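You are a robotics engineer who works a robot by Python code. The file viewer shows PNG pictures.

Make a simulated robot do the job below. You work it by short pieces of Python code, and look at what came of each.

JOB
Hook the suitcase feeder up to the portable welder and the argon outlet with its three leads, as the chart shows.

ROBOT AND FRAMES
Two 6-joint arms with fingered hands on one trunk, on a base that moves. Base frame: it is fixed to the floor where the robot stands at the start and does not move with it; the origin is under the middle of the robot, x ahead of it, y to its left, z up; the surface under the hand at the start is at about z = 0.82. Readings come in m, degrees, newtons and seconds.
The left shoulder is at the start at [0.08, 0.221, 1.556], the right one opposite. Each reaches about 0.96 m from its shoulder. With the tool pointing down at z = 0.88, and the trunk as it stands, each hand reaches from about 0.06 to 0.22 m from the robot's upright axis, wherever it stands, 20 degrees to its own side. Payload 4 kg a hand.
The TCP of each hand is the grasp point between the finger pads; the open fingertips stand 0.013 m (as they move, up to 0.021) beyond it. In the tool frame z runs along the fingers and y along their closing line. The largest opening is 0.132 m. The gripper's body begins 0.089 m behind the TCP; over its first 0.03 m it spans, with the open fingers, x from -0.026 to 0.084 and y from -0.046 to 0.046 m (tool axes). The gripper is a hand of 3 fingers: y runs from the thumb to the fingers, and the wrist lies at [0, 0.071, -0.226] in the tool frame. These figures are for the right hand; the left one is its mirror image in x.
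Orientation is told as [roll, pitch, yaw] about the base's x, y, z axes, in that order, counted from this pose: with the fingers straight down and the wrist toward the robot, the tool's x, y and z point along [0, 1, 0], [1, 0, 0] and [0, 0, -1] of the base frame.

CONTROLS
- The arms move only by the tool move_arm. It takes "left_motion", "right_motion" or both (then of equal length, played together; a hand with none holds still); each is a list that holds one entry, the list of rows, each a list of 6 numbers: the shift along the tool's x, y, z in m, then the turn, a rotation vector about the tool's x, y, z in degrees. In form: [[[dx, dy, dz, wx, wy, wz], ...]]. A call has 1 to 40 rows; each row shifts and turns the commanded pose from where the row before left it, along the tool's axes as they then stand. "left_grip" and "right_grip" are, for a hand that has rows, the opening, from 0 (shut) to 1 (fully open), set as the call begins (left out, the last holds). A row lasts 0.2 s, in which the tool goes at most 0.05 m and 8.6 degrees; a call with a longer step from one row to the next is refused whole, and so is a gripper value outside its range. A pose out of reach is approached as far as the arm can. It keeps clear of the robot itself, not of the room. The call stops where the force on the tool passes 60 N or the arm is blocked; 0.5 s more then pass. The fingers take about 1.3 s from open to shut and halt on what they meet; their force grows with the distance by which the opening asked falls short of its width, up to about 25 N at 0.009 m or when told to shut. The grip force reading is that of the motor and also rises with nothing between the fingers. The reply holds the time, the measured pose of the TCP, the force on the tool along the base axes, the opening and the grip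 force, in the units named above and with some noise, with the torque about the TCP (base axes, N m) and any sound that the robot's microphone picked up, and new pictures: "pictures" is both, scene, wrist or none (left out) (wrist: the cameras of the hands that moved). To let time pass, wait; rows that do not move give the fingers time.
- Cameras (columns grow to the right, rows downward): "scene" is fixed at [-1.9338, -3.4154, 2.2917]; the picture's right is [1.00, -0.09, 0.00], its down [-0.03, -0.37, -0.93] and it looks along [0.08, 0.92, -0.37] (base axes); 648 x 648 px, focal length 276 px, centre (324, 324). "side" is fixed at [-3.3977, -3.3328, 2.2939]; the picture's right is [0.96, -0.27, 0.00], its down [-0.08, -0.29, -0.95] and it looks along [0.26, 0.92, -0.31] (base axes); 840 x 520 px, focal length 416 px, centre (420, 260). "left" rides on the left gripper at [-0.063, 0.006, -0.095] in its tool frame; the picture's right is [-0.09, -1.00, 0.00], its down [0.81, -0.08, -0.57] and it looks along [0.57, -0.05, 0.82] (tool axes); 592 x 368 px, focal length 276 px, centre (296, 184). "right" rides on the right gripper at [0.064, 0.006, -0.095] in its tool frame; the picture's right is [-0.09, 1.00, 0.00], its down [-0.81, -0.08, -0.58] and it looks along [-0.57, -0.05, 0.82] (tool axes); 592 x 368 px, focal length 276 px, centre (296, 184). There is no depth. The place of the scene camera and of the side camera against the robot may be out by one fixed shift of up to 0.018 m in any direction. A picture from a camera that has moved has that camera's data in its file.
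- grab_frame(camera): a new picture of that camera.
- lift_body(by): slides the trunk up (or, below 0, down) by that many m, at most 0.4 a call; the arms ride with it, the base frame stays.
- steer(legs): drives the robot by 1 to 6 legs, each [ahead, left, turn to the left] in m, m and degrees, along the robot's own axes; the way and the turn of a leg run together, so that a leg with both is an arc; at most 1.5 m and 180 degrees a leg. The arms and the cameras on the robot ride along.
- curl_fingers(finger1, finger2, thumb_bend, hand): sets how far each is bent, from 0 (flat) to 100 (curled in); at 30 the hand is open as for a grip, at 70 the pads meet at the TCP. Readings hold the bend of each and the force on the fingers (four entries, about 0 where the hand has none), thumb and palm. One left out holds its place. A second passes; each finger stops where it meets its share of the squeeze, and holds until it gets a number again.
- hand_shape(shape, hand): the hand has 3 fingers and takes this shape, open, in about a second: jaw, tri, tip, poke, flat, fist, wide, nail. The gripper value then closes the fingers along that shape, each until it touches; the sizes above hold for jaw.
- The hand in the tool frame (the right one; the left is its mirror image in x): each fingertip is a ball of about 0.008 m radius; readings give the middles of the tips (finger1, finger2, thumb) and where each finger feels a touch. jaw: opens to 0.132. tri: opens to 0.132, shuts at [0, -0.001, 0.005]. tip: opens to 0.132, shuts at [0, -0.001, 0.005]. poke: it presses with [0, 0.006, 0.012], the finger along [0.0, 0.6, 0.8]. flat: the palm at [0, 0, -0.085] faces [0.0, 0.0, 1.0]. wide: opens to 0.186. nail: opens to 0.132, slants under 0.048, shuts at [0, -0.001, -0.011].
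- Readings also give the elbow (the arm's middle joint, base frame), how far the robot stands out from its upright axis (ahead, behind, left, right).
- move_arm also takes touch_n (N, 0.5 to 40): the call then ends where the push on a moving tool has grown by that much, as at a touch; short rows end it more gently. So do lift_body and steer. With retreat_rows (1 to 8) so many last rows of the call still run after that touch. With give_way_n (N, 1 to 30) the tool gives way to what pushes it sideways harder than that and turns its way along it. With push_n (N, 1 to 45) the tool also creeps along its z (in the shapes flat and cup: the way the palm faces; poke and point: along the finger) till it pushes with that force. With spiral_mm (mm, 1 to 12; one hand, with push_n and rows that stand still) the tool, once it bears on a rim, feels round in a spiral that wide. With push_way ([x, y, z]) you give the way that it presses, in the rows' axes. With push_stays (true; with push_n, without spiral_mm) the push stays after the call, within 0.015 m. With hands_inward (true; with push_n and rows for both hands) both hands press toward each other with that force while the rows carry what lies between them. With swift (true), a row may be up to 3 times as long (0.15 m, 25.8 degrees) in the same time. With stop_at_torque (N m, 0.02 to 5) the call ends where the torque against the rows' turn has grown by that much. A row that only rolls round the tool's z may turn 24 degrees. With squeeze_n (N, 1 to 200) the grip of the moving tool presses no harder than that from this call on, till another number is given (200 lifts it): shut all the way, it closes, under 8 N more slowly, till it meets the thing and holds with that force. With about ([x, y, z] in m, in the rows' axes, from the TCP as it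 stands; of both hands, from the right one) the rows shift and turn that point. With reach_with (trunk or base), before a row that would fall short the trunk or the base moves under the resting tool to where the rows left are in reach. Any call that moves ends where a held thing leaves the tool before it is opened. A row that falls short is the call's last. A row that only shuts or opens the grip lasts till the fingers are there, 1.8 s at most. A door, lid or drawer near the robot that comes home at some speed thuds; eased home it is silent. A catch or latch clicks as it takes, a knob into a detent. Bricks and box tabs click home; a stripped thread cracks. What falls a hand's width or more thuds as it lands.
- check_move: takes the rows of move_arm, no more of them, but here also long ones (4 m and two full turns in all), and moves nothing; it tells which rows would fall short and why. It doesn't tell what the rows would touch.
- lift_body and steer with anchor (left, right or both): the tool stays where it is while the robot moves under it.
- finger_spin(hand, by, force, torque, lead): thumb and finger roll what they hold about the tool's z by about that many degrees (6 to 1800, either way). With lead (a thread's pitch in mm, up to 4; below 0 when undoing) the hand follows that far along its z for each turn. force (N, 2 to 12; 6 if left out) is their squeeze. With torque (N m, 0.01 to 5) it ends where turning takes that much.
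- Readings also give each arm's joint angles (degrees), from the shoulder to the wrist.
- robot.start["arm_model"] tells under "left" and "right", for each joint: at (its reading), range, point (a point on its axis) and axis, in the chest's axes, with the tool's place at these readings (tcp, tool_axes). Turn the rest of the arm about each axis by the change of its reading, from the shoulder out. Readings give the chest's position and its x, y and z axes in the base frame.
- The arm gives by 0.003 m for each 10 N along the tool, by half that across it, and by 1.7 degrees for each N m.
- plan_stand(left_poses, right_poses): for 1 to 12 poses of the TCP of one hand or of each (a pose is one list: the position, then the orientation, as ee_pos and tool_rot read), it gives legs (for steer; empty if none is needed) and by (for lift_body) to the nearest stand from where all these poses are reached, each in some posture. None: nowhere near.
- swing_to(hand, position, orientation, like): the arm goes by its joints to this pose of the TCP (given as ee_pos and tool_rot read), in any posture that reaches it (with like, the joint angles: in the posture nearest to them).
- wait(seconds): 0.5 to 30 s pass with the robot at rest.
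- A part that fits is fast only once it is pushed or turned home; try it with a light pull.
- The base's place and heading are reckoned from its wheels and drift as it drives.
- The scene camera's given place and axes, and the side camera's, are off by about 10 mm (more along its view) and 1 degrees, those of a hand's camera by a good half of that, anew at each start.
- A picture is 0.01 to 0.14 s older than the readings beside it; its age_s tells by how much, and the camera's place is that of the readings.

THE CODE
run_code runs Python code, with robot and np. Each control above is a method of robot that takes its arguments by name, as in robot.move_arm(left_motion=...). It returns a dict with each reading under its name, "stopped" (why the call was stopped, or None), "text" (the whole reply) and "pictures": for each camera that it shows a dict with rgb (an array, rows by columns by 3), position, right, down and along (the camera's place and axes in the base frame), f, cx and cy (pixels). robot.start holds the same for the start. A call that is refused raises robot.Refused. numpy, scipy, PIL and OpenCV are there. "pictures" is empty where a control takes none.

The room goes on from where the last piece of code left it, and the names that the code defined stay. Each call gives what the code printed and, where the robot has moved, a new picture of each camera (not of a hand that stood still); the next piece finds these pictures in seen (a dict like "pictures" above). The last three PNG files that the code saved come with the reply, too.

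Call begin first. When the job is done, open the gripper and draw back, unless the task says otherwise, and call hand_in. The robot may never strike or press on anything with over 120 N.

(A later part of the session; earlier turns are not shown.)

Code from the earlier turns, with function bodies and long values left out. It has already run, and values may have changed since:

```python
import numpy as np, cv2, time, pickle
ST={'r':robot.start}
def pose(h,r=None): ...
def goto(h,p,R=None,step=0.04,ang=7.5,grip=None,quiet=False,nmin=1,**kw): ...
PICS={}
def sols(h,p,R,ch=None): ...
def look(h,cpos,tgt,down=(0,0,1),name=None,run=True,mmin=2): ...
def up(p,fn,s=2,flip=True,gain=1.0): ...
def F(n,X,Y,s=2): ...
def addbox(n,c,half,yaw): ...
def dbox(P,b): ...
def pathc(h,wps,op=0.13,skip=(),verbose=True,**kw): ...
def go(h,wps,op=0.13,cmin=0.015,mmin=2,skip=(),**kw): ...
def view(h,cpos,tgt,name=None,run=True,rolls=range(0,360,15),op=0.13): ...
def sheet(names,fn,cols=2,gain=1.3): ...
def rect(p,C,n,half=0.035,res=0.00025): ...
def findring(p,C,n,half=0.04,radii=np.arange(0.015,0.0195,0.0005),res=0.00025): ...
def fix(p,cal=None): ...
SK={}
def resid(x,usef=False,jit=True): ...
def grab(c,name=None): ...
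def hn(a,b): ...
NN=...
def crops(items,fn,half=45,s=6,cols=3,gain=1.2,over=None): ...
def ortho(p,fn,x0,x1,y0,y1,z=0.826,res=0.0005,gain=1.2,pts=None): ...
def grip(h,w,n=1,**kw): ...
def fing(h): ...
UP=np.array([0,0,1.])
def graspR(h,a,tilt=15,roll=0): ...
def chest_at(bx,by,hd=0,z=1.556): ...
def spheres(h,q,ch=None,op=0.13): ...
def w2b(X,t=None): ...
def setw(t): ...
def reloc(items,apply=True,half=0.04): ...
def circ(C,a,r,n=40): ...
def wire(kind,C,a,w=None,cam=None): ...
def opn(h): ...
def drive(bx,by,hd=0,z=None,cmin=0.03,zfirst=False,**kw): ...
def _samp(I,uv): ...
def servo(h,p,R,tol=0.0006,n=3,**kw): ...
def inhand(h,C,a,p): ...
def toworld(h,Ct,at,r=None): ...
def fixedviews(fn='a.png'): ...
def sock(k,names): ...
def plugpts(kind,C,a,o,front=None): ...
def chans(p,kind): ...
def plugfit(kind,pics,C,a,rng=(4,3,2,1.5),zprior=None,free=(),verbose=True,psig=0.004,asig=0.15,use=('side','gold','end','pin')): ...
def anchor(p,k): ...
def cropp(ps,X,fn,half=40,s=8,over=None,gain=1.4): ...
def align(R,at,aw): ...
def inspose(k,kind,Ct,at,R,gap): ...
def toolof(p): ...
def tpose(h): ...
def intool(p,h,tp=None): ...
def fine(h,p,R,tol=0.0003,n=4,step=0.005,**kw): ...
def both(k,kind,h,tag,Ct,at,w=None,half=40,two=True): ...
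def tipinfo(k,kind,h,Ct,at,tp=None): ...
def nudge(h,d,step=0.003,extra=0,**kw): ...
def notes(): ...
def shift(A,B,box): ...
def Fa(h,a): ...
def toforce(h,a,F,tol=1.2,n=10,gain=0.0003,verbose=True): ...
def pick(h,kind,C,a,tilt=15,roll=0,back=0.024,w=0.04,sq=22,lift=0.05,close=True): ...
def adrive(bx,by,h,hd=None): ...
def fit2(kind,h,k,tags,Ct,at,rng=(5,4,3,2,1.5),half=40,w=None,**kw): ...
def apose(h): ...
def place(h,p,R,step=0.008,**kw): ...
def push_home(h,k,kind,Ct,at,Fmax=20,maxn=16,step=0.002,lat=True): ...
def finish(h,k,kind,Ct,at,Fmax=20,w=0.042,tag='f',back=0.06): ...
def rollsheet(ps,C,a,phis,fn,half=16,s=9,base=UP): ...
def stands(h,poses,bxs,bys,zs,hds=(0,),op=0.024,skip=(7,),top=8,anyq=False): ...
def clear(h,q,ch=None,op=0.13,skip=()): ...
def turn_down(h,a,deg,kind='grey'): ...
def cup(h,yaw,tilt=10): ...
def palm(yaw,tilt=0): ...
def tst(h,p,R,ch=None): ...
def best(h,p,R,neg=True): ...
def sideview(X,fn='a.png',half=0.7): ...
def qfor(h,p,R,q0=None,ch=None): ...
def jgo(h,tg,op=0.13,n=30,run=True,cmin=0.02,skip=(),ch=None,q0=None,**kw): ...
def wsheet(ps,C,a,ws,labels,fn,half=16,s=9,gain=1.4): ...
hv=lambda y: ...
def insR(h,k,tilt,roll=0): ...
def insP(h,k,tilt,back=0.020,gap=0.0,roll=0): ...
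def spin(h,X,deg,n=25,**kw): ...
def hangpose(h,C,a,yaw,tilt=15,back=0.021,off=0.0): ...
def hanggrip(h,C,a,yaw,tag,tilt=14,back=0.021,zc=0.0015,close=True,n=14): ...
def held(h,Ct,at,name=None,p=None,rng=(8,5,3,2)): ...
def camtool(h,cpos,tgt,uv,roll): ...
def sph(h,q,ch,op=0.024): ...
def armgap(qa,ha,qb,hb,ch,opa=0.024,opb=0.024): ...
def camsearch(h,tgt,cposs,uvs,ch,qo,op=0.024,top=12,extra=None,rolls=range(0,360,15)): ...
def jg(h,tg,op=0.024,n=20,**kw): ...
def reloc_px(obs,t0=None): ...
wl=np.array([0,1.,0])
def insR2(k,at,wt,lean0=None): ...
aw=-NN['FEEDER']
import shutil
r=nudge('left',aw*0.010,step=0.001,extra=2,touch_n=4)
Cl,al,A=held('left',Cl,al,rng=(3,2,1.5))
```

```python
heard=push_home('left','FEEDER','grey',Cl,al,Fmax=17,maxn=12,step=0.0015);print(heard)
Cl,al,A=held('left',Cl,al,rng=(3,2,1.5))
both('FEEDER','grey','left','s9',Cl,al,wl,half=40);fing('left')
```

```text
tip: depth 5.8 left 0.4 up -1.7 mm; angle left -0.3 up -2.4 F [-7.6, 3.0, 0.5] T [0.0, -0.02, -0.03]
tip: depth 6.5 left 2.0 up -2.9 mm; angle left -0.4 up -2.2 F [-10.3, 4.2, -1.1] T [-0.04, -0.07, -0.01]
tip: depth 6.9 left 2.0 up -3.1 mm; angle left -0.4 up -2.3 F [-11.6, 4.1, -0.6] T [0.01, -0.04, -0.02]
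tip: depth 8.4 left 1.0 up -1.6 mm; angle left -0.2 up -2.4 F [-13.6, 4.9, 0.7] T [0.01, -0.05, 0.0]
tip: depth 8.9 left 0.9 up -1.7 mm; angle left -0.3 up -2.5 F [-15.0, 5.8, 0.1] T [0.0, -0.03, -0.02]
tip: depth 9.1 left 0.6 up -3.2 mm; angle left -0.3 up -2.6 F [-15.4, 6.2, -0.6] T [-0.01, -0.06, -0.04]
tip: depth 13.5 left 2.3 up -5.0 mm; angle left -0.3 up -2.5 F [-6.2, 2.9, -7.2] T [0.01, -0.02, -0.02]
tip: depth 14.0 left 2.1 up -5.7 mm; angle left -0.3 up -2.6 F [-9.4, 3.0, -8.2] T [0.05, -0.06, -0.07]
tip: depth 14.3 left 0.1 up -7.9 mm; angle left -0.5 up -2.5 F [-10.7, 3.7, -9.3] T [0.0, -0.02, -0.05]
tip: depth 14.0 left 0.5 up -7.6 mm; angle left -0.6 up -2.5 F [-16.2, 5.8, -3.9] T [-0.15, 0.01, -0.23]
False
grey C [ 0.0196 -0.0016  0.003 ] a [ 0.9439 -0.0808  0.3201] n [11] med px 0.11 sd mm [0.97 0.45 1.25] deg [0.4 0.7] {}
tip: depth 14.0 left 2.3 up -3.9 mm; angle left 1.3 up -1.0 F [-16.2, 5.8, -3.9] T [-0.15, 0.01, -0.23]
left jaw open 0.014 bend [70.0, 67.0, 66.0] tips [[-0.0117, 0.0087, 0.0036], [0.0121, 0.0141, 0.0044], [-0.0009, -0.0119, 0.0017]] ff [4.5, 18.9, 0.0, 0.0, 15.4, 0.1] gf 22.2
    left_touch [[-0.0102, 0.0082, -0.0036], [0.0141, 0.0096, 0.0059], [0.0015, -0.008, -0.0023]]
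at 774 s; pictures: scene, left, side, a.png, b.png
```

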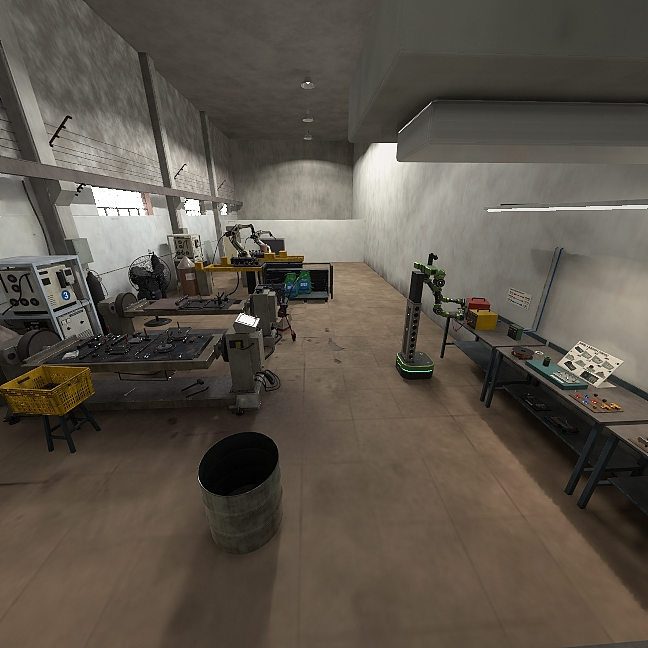

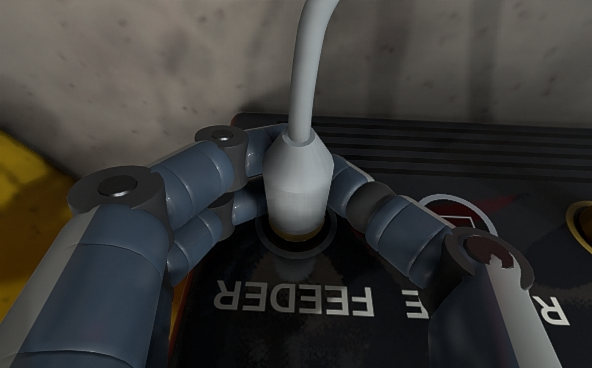

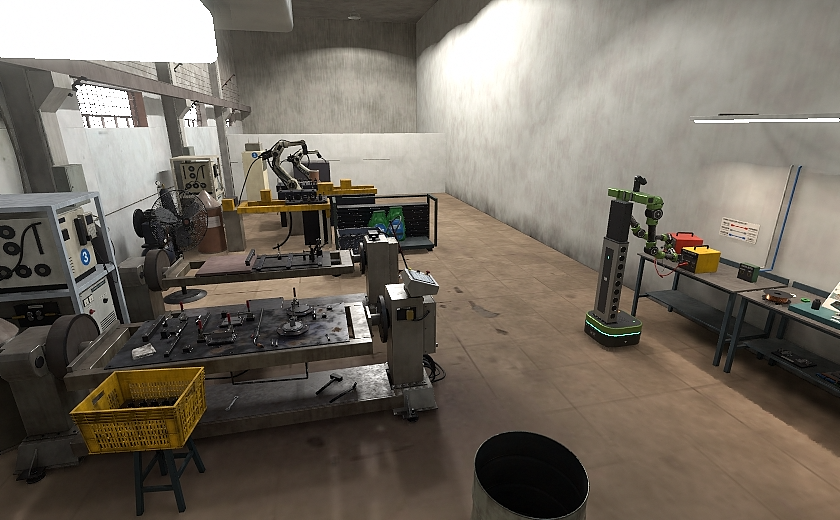

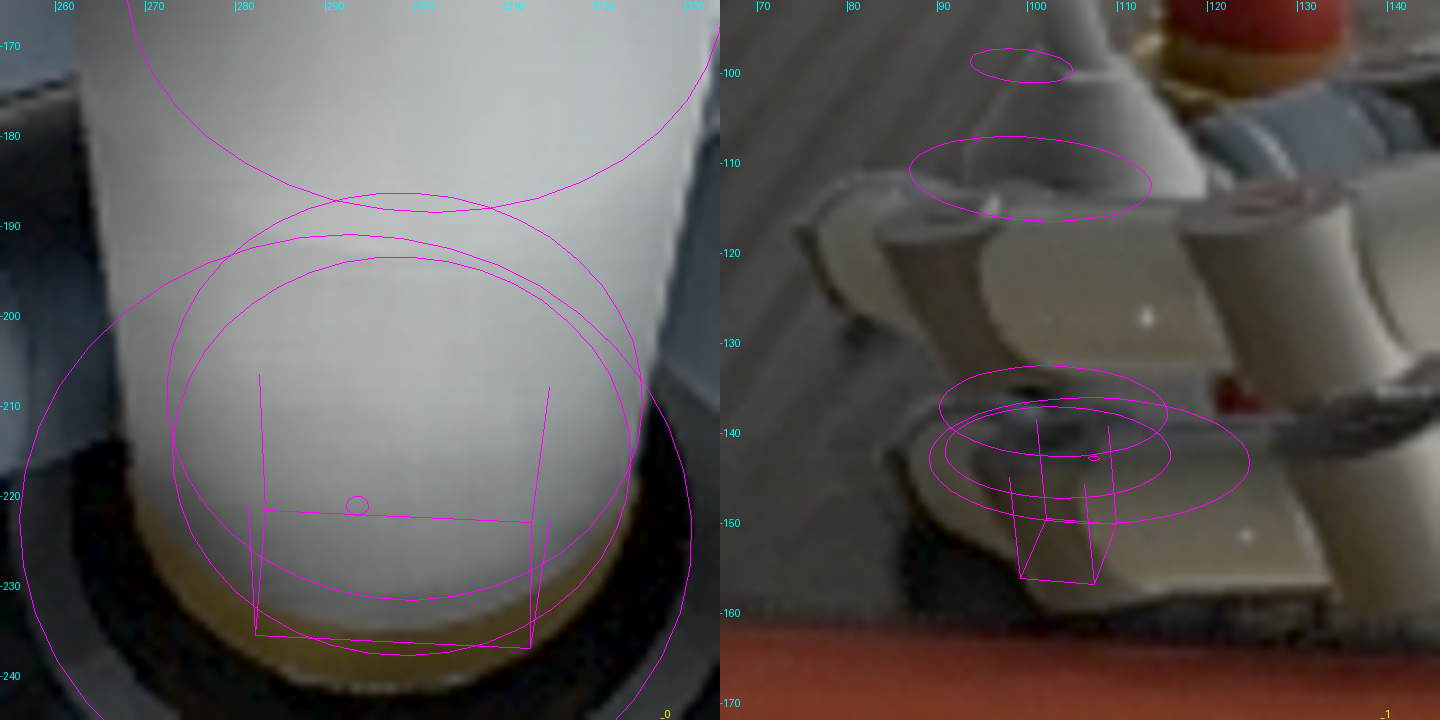

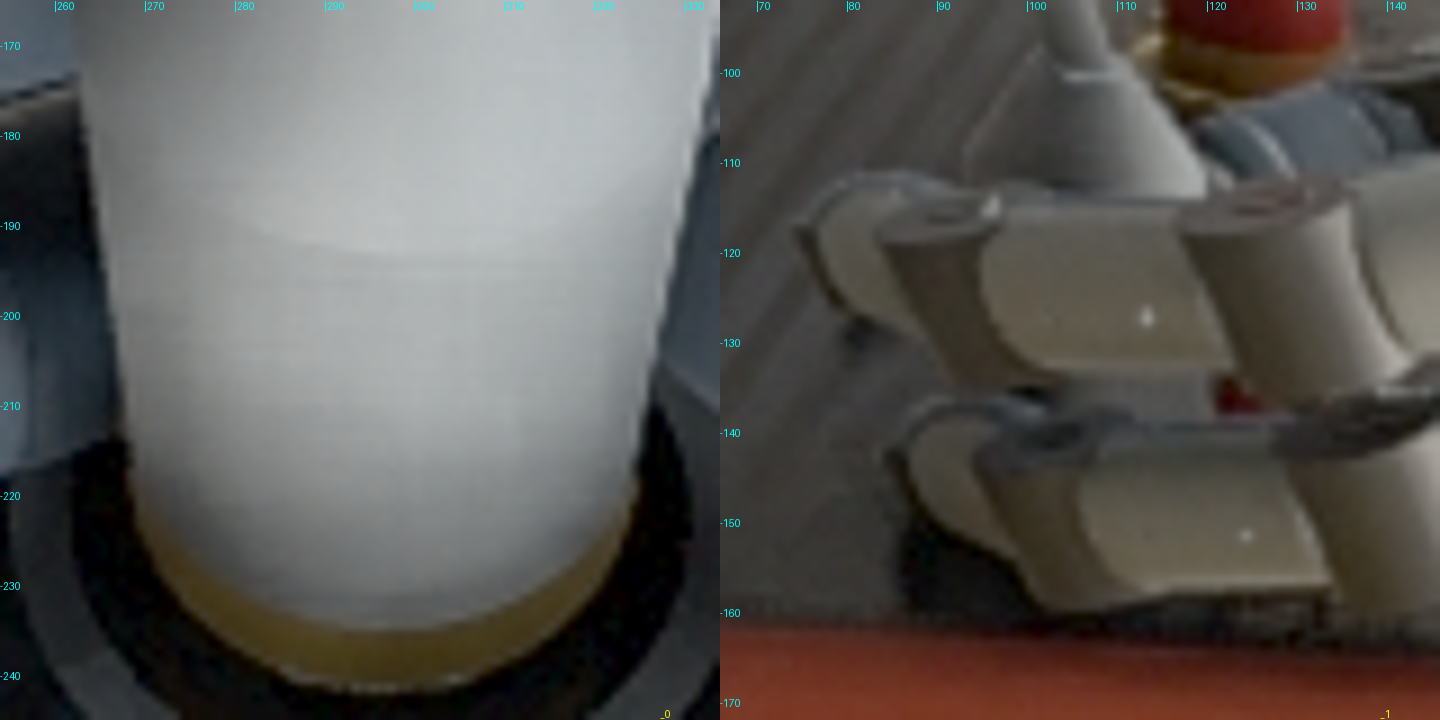

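```python
nudge('left',-aw*0.003,step=0.001,extra=3);print(ST['r']['left_contact_force'])
grip('left',0.042);fing('left');print(ST['r']['left_contact_force']);notes()
nudge('left',-aw*0.008+UP*0.006,step=0.003,extra=2,touch_n=4)
pp,RR=pose('left');goto('left',pp-RR[:,2]*0.035,step=0.01,touch_n=4);notes()
grab('left','s10');grab('right','s10x')
C=SK['FEEDER'].copy()
cropp([PICS['s10'],PICS['s10x']],C+NN['FEEDER']*0.02,'a.png',half=50,s=7,over=wire('grey',C,aw),gain=1.6)
cropp([PICS['s10'],PICS['s10x']],C+NN['FEEDER']*0.01,'b.png',half=36,s=10,gain=1.8)
```

```text
[-11.0, 2.3, -8.3]
left jaw open 0.0476 bend [57.0, 53.0, 56.0] tips [[-0.0123, 0.0287, 0.0046], [0.012, 0.0366, 0.0052], [-0.0002, -0.031, 0.0042]] ff [0.0, 0.0, 0.0, 0.0, 0.0, 0.0] gf 0.1
[-0.8, -0.3, 0.0]
left t 780.6 pos [0.4944, 0.248, 0.9328] rot [18.0, 0.2, -114.9] F [0.3, 0.1, -0.4] T [-0.01, 0.04, 0.02] open 0.0439 gf 0.0 q [-12.8, 26.4, 0.0, 69.3, -37.3, -72.5, -92.0] stopped None
at 781 s; pictures: scene, left, side, a.png, b.png
```

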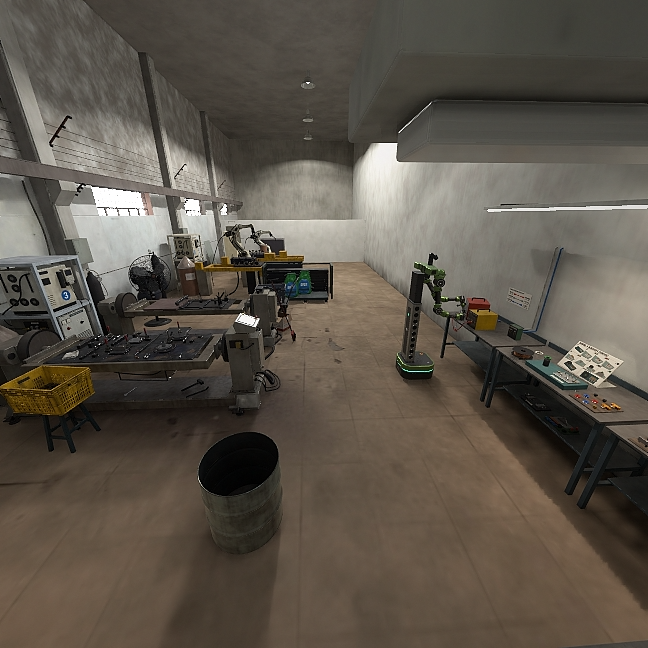

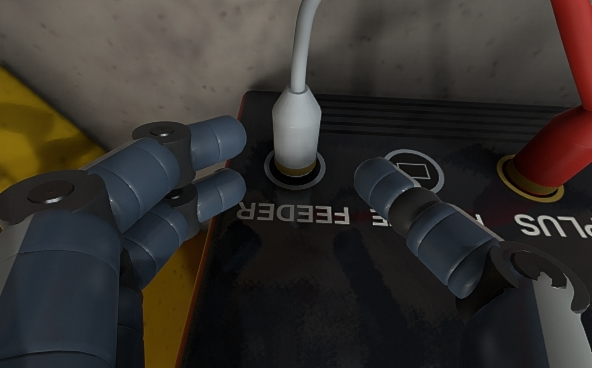

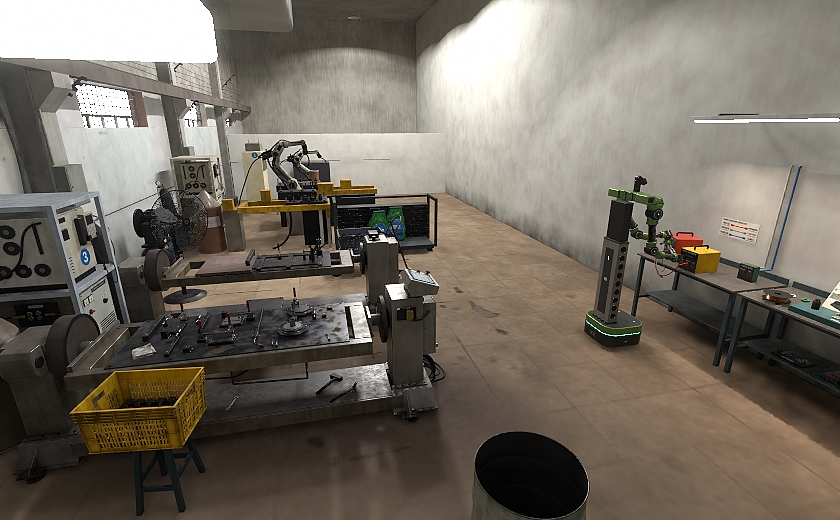

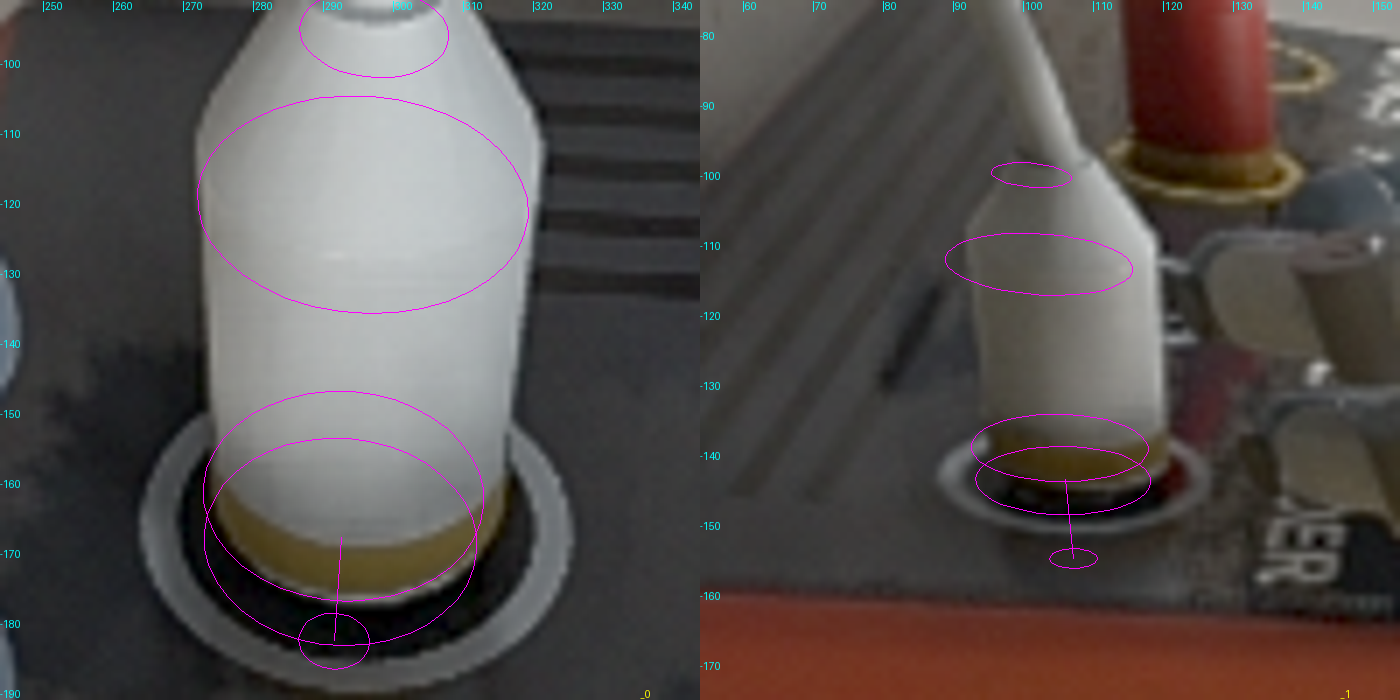

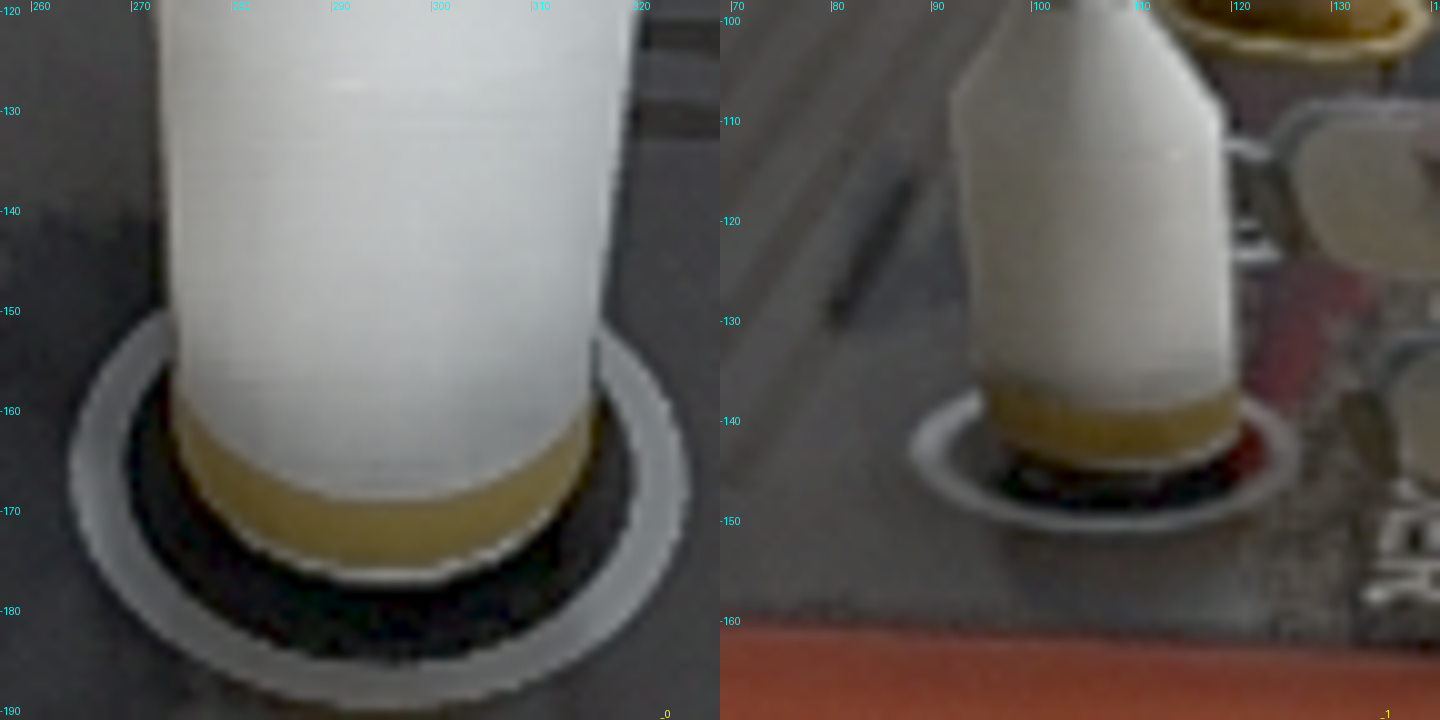

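```python
def gapfit(kind,k,pics,g0=0.003):
    P=[anchor(PICS[n],k) for n in pics]
    C,a=plugfit(kind,P,SK[k]+NN[k]*g0,-NN[k],rng=(5,4,3,2,1.5))
    d=C-SK[k];lf=np.cross(UP,-NN[k]);print('gap %.1f left %.1f up %.1f; ang left %.1f up %.1f'%(d@NN[k]*1e3,d@lf*1e3,d[2]*1e3,np.degrees(a@lf),np.degrees(a[2])))
    return C,a
C,a=gapfit('grey','FEEDER',['s10','s10x'])
Cg=SK['FEEDER']+NN['FEEDER']*0.0033
R=graspR('left',aw,12);tcp=Cg-aw*0.0225-R[:,2]*0.005
print(pathc('left',[(tcp,R)],0.044,skip=(7,)))
place('left',tcp,R,step=0.006,touch_n=4)
def relpos(h,kind,k,Cg,back,tag):
    p=grab(h,tag);pp,RR=toolof(p);C,a=plugfit(kind,[p],Cg,-NN[k],rng=(8,5,3,2),verbose=False)
    print('single view centre',RR.T@(C-a*back-pp),RR.T@a);pp,RR=apose(h);print('by model',RR.T@(Cg+NN[k]*back-pp))
relpos('left','grey','FEEDER',Cg,0.0225,'s11');grab('right','s11x')
cropp([PICS['s11'],PICS['s11x']],Cg+NN['FEEDER']*0.02,'a.png',half=50,s=7,gain=1.6)
```

```text
anchor FEEDER s 1410 px [ 2.2 -2.9]
anchor FEEDER s 1051 px [ 2.1 -0.5]
grey C [0.5198 0.2336 0.8944] a [ 0.931  -0.3595 -0.0632] n [57, 55] med px 0.33 sd mm [0.14 0.13 0.13] deg [0.3 0.3] {}
gap 4.8 left -0.1 up -0.0; ang left 1.0 up -3.6
seg 0 end q [-14.  34.   0.  52. -40. -72. -87.] margin 43 maxjump 17
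margin 43 clear (0.015, 'red', 'flange')
(np.float64(42.762787391654), 0.015)
single view centre [-0.0039 -0.0021  0.0031] [ 0.9611 -0.0334  0.274 ]
by model [-0.0014 -0.0013  0.005 ]
at 783 s; pictures: scene, left, side, a.png
```

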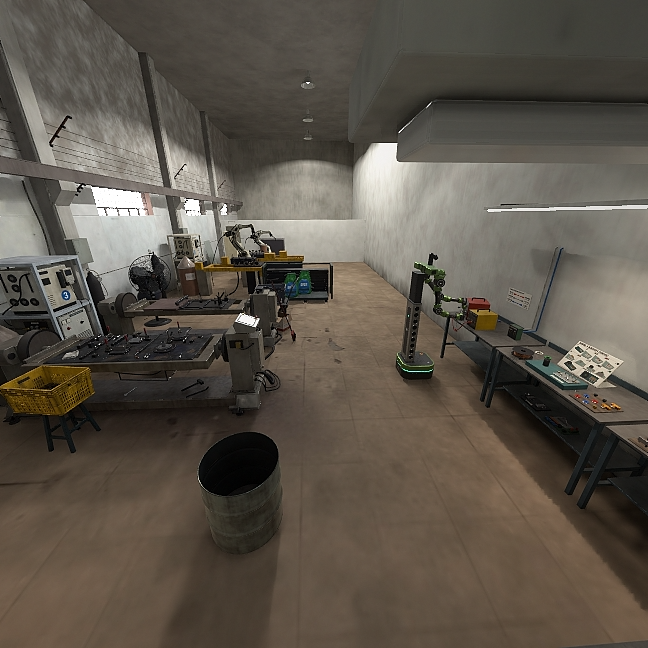

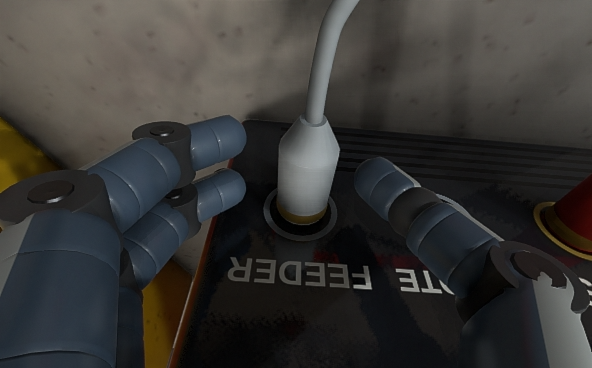

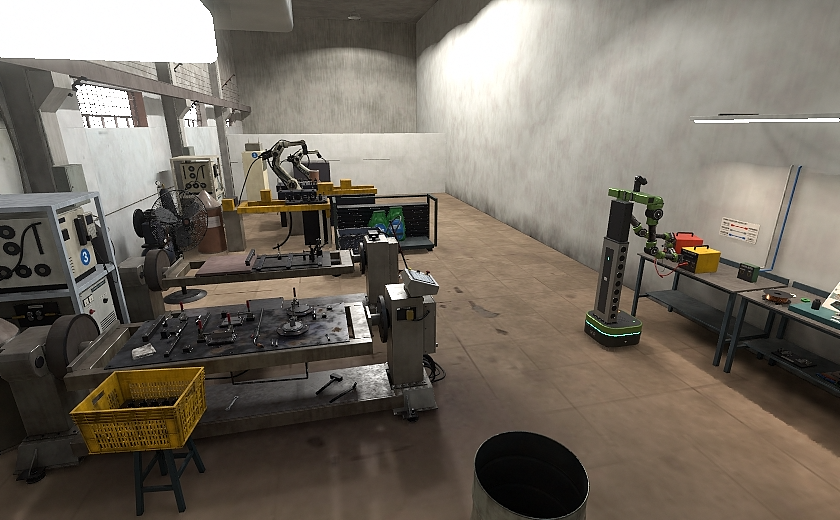

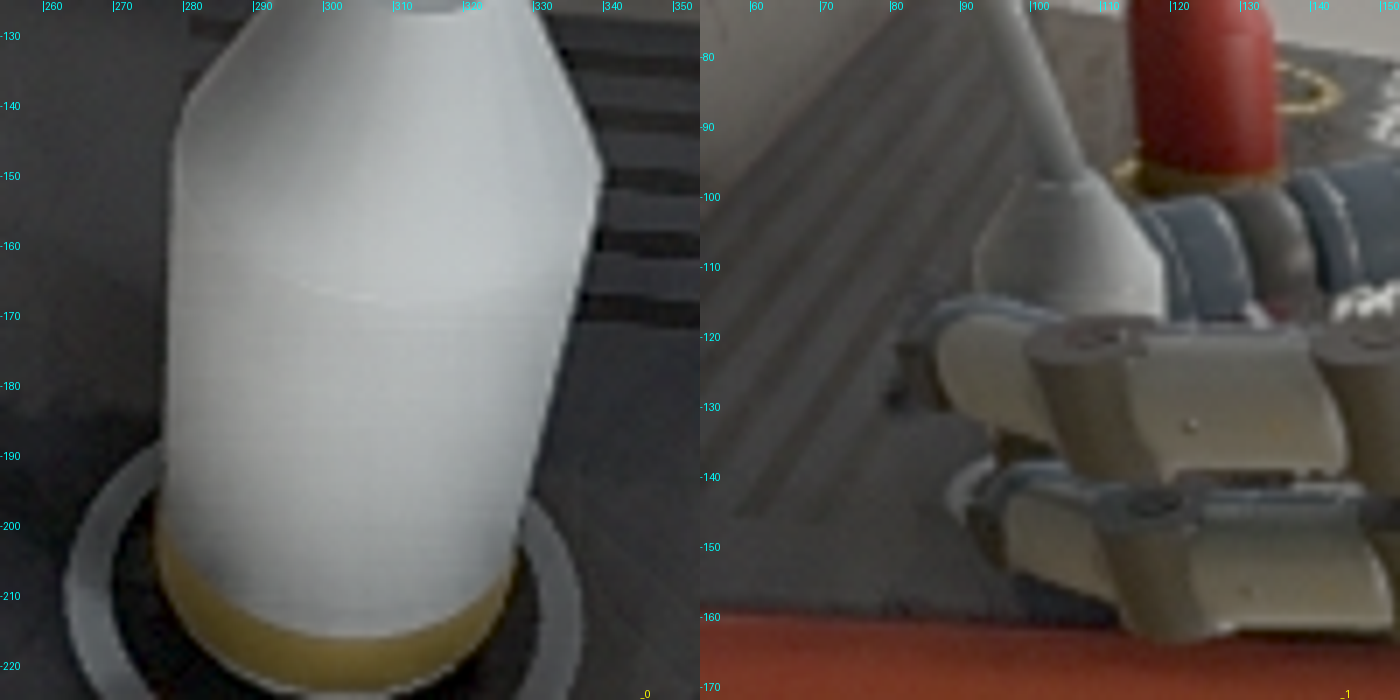

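```python
pp,RR=pose('left');nudge('left',RR@np.array([-0.003,-0.0018,-0.0013]),step=0.002,extra=3)
Cg=SK['FEEDER']+NN['FEEDER']*0.0048
relpos('left','grey','FEEDER',Cg,0.0225,'s12')
grip('left',0.028);grip('left',0.0,squeeze_n=8);fing('left');print(ST['r']['left_contact_force'])
grip('left',0.0,squeeze_n=25,n=4);fing('left');print(ST['r']['left_contact_force'],ST['r']['left_ft_torque'])
Cl,al,A=held('left',[0.022,0,0.01],[0.96,0,0.27],'s13')
both('FEEDER','grey','left','s13',Cl,al,wl,half=50,two=False)
```

```text
single view centre [-0.0009  0.      0.0033] [ 0.9654 -0.0345  0.2586]
by model [0.0004 0.0009 0.0056]
left jaw open 0.0182 bend [65.0, 65.0, 64.0] tips [[-0.0124, 0.0175, 0.0055], [0.0125, 0.0163, 0.0042], [-0.0003, -0.0181, 0.0041]] ff [3.3, 3.3, 0.0, 0.0, 6.6, 0.1] gf 7.9
    left_touch [[-0.0107, 0.0105, 0.0045], [0.0109, 0.0098, 0.0057], [-0.0003, -0.0112, 0.0033]]
[-0.2, -0.2, 0.2]
left jaw open 0.0187 bend [65.0, 66.0, 64.0] tips [[-0.012, 0.016, 0.0048], [0.012, 0.0165, 0.0046], [-0.0003, -0.0157, 0.0033]] ff [11.8, 11.4, 0.0, 0.1, 23.7, 0.1] gf 25.4
    left_touch [[-0.0094, 0.0111, 0.0035], [0.0112, 0.0111, 0.0043], [-0.0002, -0.0113, 0.0024]]
[-1.0, 0.0, -0.1] [-0.03, 0.03, 0.04]
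grey C [ 0.0216 -0.0005  0.009 ] a [ 0.9674 -0.0418  0.2498] n [39] med px 0.10 sd mm [0.41 0.11 0.38] deg [0.3 0.4] {}
tip: depth 8.5 left 1.6 up -1.5 mm; angle left 2.1 up -2.5 F [-1.0, 0.0, -0.1] T [-0.03, 0.03, 0.04]
at 788 s; pictures: scene, left, side, a.png
```

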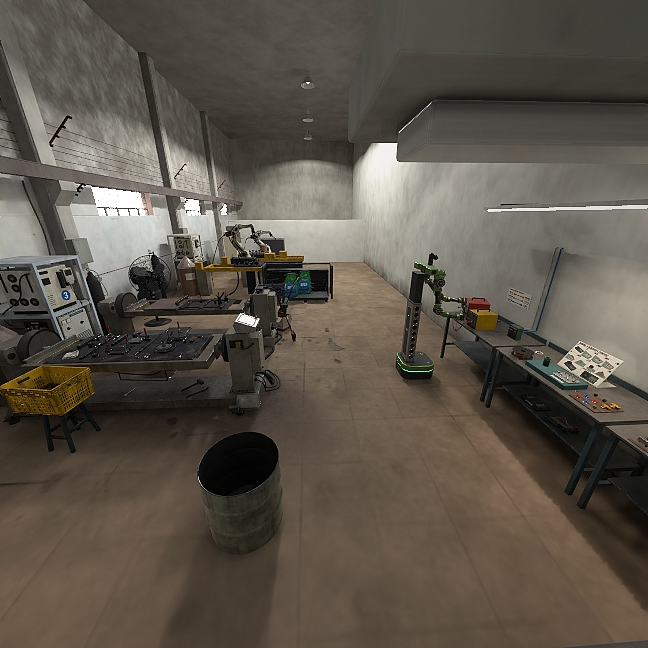

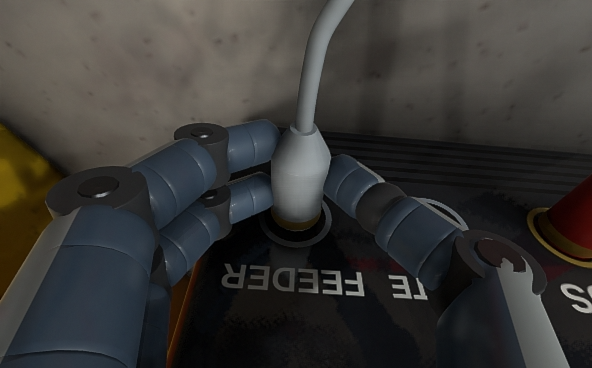

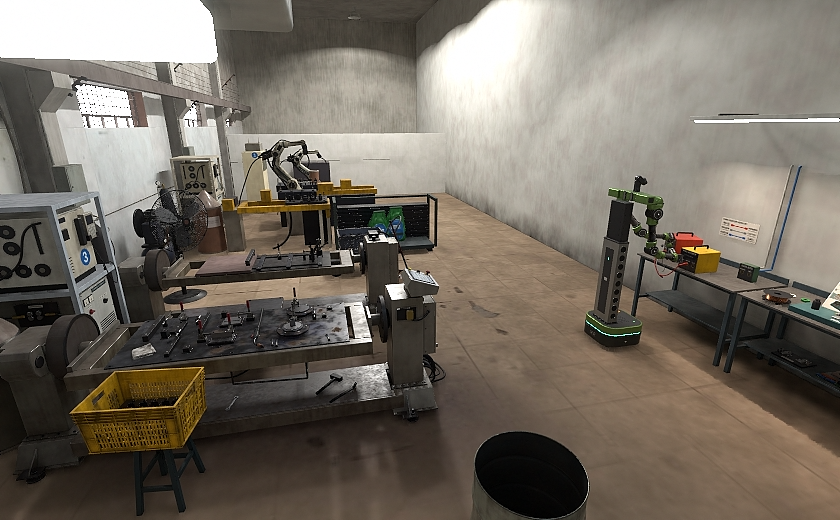

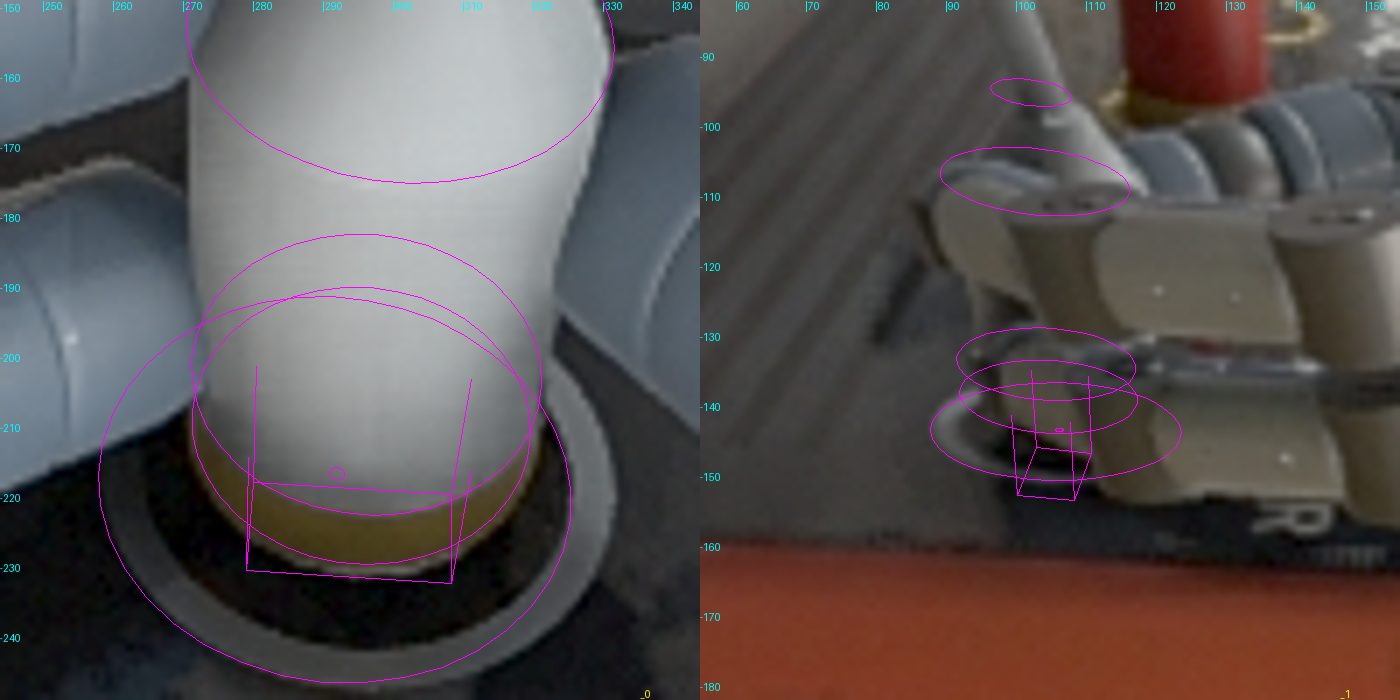

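```python
def push2(h,k,kind,Ct,at,Fmax=22,maxn=14,step=0.001,upc=0.00012):
    a=-NN[k];F0=Fa(h,a);Fp=F0;done=max(F0,6)
    for i in range(maxn):
        F=Fa(h,a);du=max(0,F+2-done)*upc;done=max(done,F+2)
        r=nudge(h,a*step+UP*du,step=0.001,extra=3);notes()
        tz=[None if t is None else t[2] for t in r[h+'_touch']] if h+'_touch' in r else None
        d=tipinfo(k,kind,h,Ct,at);F=Fa(h,a);print('     Fa %.1f'%F,'touch z',tz,'gf',r[h+'_grasp_force'],r[h+'_finger forces'][:2])
        if F>Fmax: return 'max'
        if F<Fp-3.5: return 'drop'
        if tz is None or any(t is None for t in tz) or tz[2]<-0.0005: return 'slip'
        Fp=F
    return 'n'
print(push2('left','FEEDER','grey',Cl,al))
Cl,al,A=held('left',Cl,al,rng=(4,3,2))
both('FEEDER','grey','left','s14',Cl,al,wl,half=50,two=False)
```

```text
tip: depth 8.6 left 1.6 up -1.1 mm; angle left 2.1 up -2.6 F [-1.3, 1.4, -1.6] T [0.02, 0.07, 0.0]
     Fa 1.7 touch z [0.0039, 0.0051, 0.0038] gf 25.3 [12.1, 11.1]
tip: depth 8.8 left 1.5 up -1.2 mm; angle left 2.1 up -2.6 F [-3.9, 1.9, 1.0] T [-0.02, 0.04, 0.0]
     Fa 4.3 touch z [0.0037, 0.0051, 0.0032] gf 25.0 [12.2, 11.1]
tip: depth 7.2 left 1.6 up -0.7 mm; angle left 2.2 up -2.7 F [-5.8, 2.9, -0.5] T [-0.01, 0.07, 0.02]
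     Fa 6.5 touch z [0.0044, 0.0051, 0.0032] gf 24.5 [13.2, 11.1]
tip: depth 7.3 left 1.6 up -0.6 mm; angle left 2.2 up -2.9 F [-7.7, 2.1, -2.0] T [-0.04, 0.06, -0.02]
     Fa 7.9 touch z [0.0042, 0.0051, 0.0031] gf 25.2 [13.5, 11.0]
tip: depth 7.4 left 1.7 up -0.7 mm; angle left 2.2 up -2.9 F [-7.4, 3.2, -0.6] T [-0.04, 0.05, -0.02]
     Fa 8.1 touch z [0.0046, 0.0054, 0.0033] gf 25.2 [13.6, 11.2]
tip: depth 8.8 left 2.2 up 0.6 mm; angle left 2.2 up -2.9 F [-11.1, 3.1, -0.7] T [-0.05, 0.06, 0.02]
     Fa 11.4 touch z [0.0038, 0.0058, 0.0035] gf 25.3 [13.5, 11.8]
tip: depth 8.9 left 2.2 up 0.2 mm; angle left 2.2 up -3.0 F [-12.6, 4.0, 0.2] T [-0.01, 0.06, 0.01]
     Fa 13.2 touch z [0.0043, 0.0056, 0.0025] gf 24.7 [13.5, 12.1]
tip: depth 9.0 left 0.8 up 0.2 mm; angle left 2.3 up -3.0 F [-13.8, 5.1, 0.0] T [-0.03, 0.06, 0.03]
     Fa 14.7 touch z [0.0035, 0.0045, 0.0031] gf 25.1 [13.0, 11.5]
tip: depth 10.8 left 0.4 up 0.1 mm; angle left 2.2 up -3.0 F [-13.9, 4.6, -0.2] T [-0.01, 0.07, 0.01]
     Fa 14.6 touch z [0.0044, 0.0058, 0.003] gf 25.0 [13.0, 12.1]
['heard: snap']
tip: depth 10.9 left 1.3 up -1.3 mm; angle left 2.3 up -3.1 F [-14.9, 6.2, 0.4] T [-0.04, 0.08, 0.0]
     Fa 16.1 touch z [0.004, 0.0045, 0.0032] gf 24.8 [13.1, 11.4]
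tip: depth 11.4 left 1.2 up -1.3 mm; angle left 2.3 up -3.2 F [-14.1, 5.7, -0.5] T [-0.03, 0.07, 0.03]
     Fa 15.2 touch z [0.0035, 0.0048, 0.0029] gf 25.0 [13.1, 11.2]
tip: depth 11.2 left 0.7 up -1.1 mm; angle left 2.3 up -3.2 F [-16.2, 6.2, 1.0] T [-0.02, 0.04, 0.01]
     Fa 17.3 touch z [0.0045, 0.0044, 0.003] gf 24.3 [13.0, 11.7]
tip: depth 11.4 left 1.0 up -1.4 mm; angle left 2.3 up -3.2 F [-17.3, 7.3, -0.2] T [-0.02, 0.02, -0.02]
     Fa 18.8 touch z [0.0038, 0.0045, 0.0034] gf 24.8 [11.9, 12.6]
tip: depth 11.4 left 1.0 up -1.2 mm; angle left 2.2 up -3.3 F [-16.8, 6.0, -1.0] T [-0.03, 0.06, 0.0]
     Fa 17.8 touch z [0.0042, 0.0051, 0.0033] gf 25.2 [11.8, 12.6]
n
grey C [ 0.021  -0.0006  0.0096] a [ 0.9605 -0.0422  0.275 ] n [40] med px 0.14 sd mm [0.35 0.12 0.31] deg [0.3 0.4] {}
tip: depth 10.9 left 1.0 up -2.3 mm; angle left 2.2 up -4.8 F [-16.8, 6.0, -1.0] T [-0.03, 0.06, 0.0]
at 802 s; pictures: scene, left, side, a.png
```

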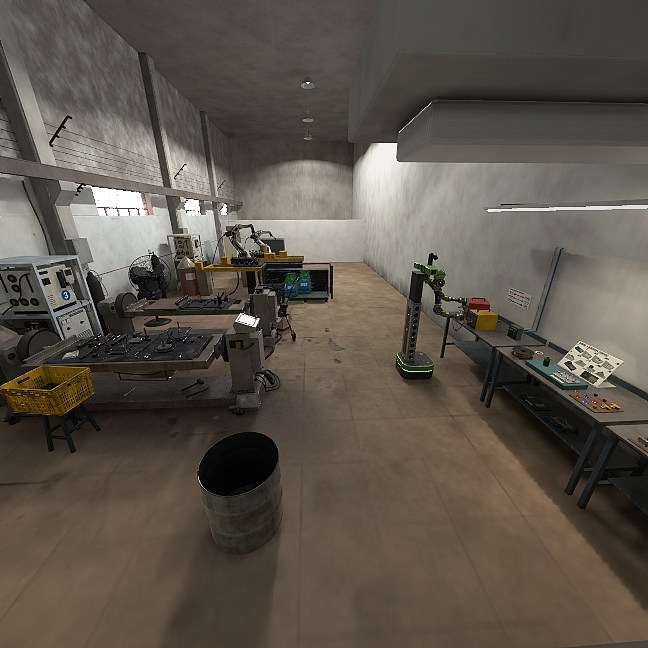

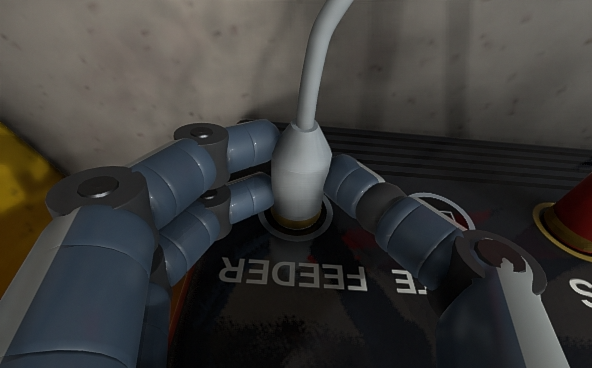

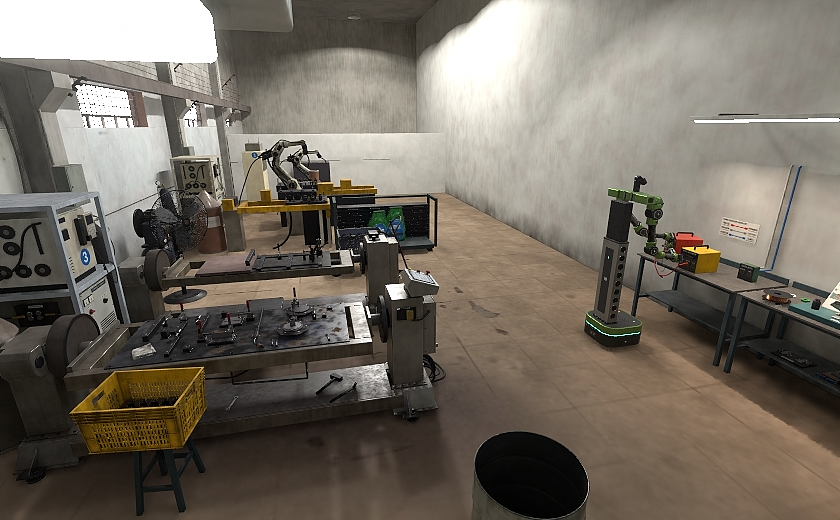

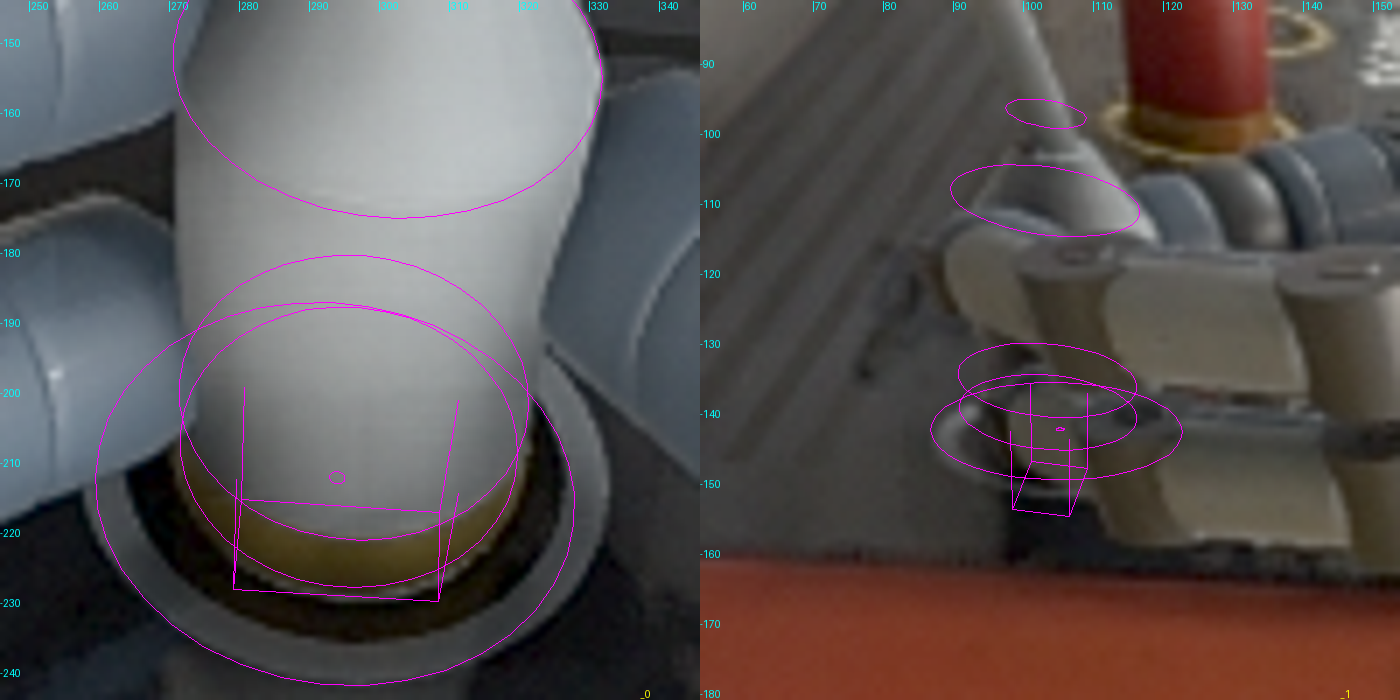

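```python
def finish2(h,k,kind,Ct,at,w=0.042,tag='f',back=0.04):
    a=-NN[k];o='left' if h=='right' else 'right'
    toforce(h,a,0,verbose=False,tol=1.5,gain=0.0004);tipinfo(k,kind,h,Ct,at)
    toforce(h,a,-4.5,n=4,verbose=False,gain=0.0003);tipinfo(k,kind,h,Ct,at)
    toforce(h,a,8,n=5,verbose=False,tol=2,gain=0.0004);toforce(h,a,1,verbose=False,tol=1.5,gain=0.0004);tipinfo(k,kind,h,Ct,at)
    grip(h,w);fing(h)
    pp,RR=pose(h);goto(h,pp-RR[:,2]*back-a*0.006,step=0.012,touch_n=5);notes()
    grab(h,tag);grab(o,tag+'x')
    C=SK[k]
    cropp([PICS[tag],PICS[tag+'x']],C+NN[k]*0.01,'a.png',half=36,s=10,gain=1.8)
finish2('left','FEEDER','grey',Cl,al,tag='s15')
gapfit('grey','FEEDER',['s15','s15x'],0.001)
```

```text
tip: depth 10.2 left 0.9 up -1.3 mm; angle left 2.1 up -4.1 F [0.1, 1.4, -1.4] T [-0.05, 0.08, 0.0]
tip: depth 11.5 left 1.0 up -0.5 mm; angle left 2.1 up -3.8 F [3.7, -1.4, -4.0] T [-0.01, 0.04, -0.01]
tip: depth 10.7 left 1.4 up 0.9 mm; angle left 2.1 up -4.1 F [-1.8, 2.1, -3.9] T [-0.05, 0.09, 0.02]
left jaw open 0.0415 bend [57.0, 57.0, 58.0] tips [[-0.012, 0.0289, 0.0057], [0.012, 0.0289, 0.0053], [0.0007, -0.0299, 0.006]] ff [0.0, 0.0, 0.0, 0.0, 0.0, 0.1] gf 0.0
left t 820.5 pos [0.4888, 0.2475, 0.9414] rot [12.1, 0.1, -112.5] F [-0.3, -1.7, -0.3] T [0.0, 0.0, 0.02] open 0.0415 gf 0.0 q [-13.6, 29.9, 0.0, 66.5, -38.3, -79.7, -93.6] stopped None
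anchor FEEDER s 1870 px [ 0.6 -2.2]
anchor FEEDER s 1539 px [ 1.4 -0.7]
grey C [0.523  0.2324 0.8939] a [ 0.9381 -0.3362 -0.0839] n [54, 49] med px 0.29 sd mm [0.14 0.13 0.14] deg [0.4 0.3] {}
gap 1.3 left -0.1 up -0.6; ang left 2.4 up -4.8
at 821 s; pictures: scene, left, side, a.png
```

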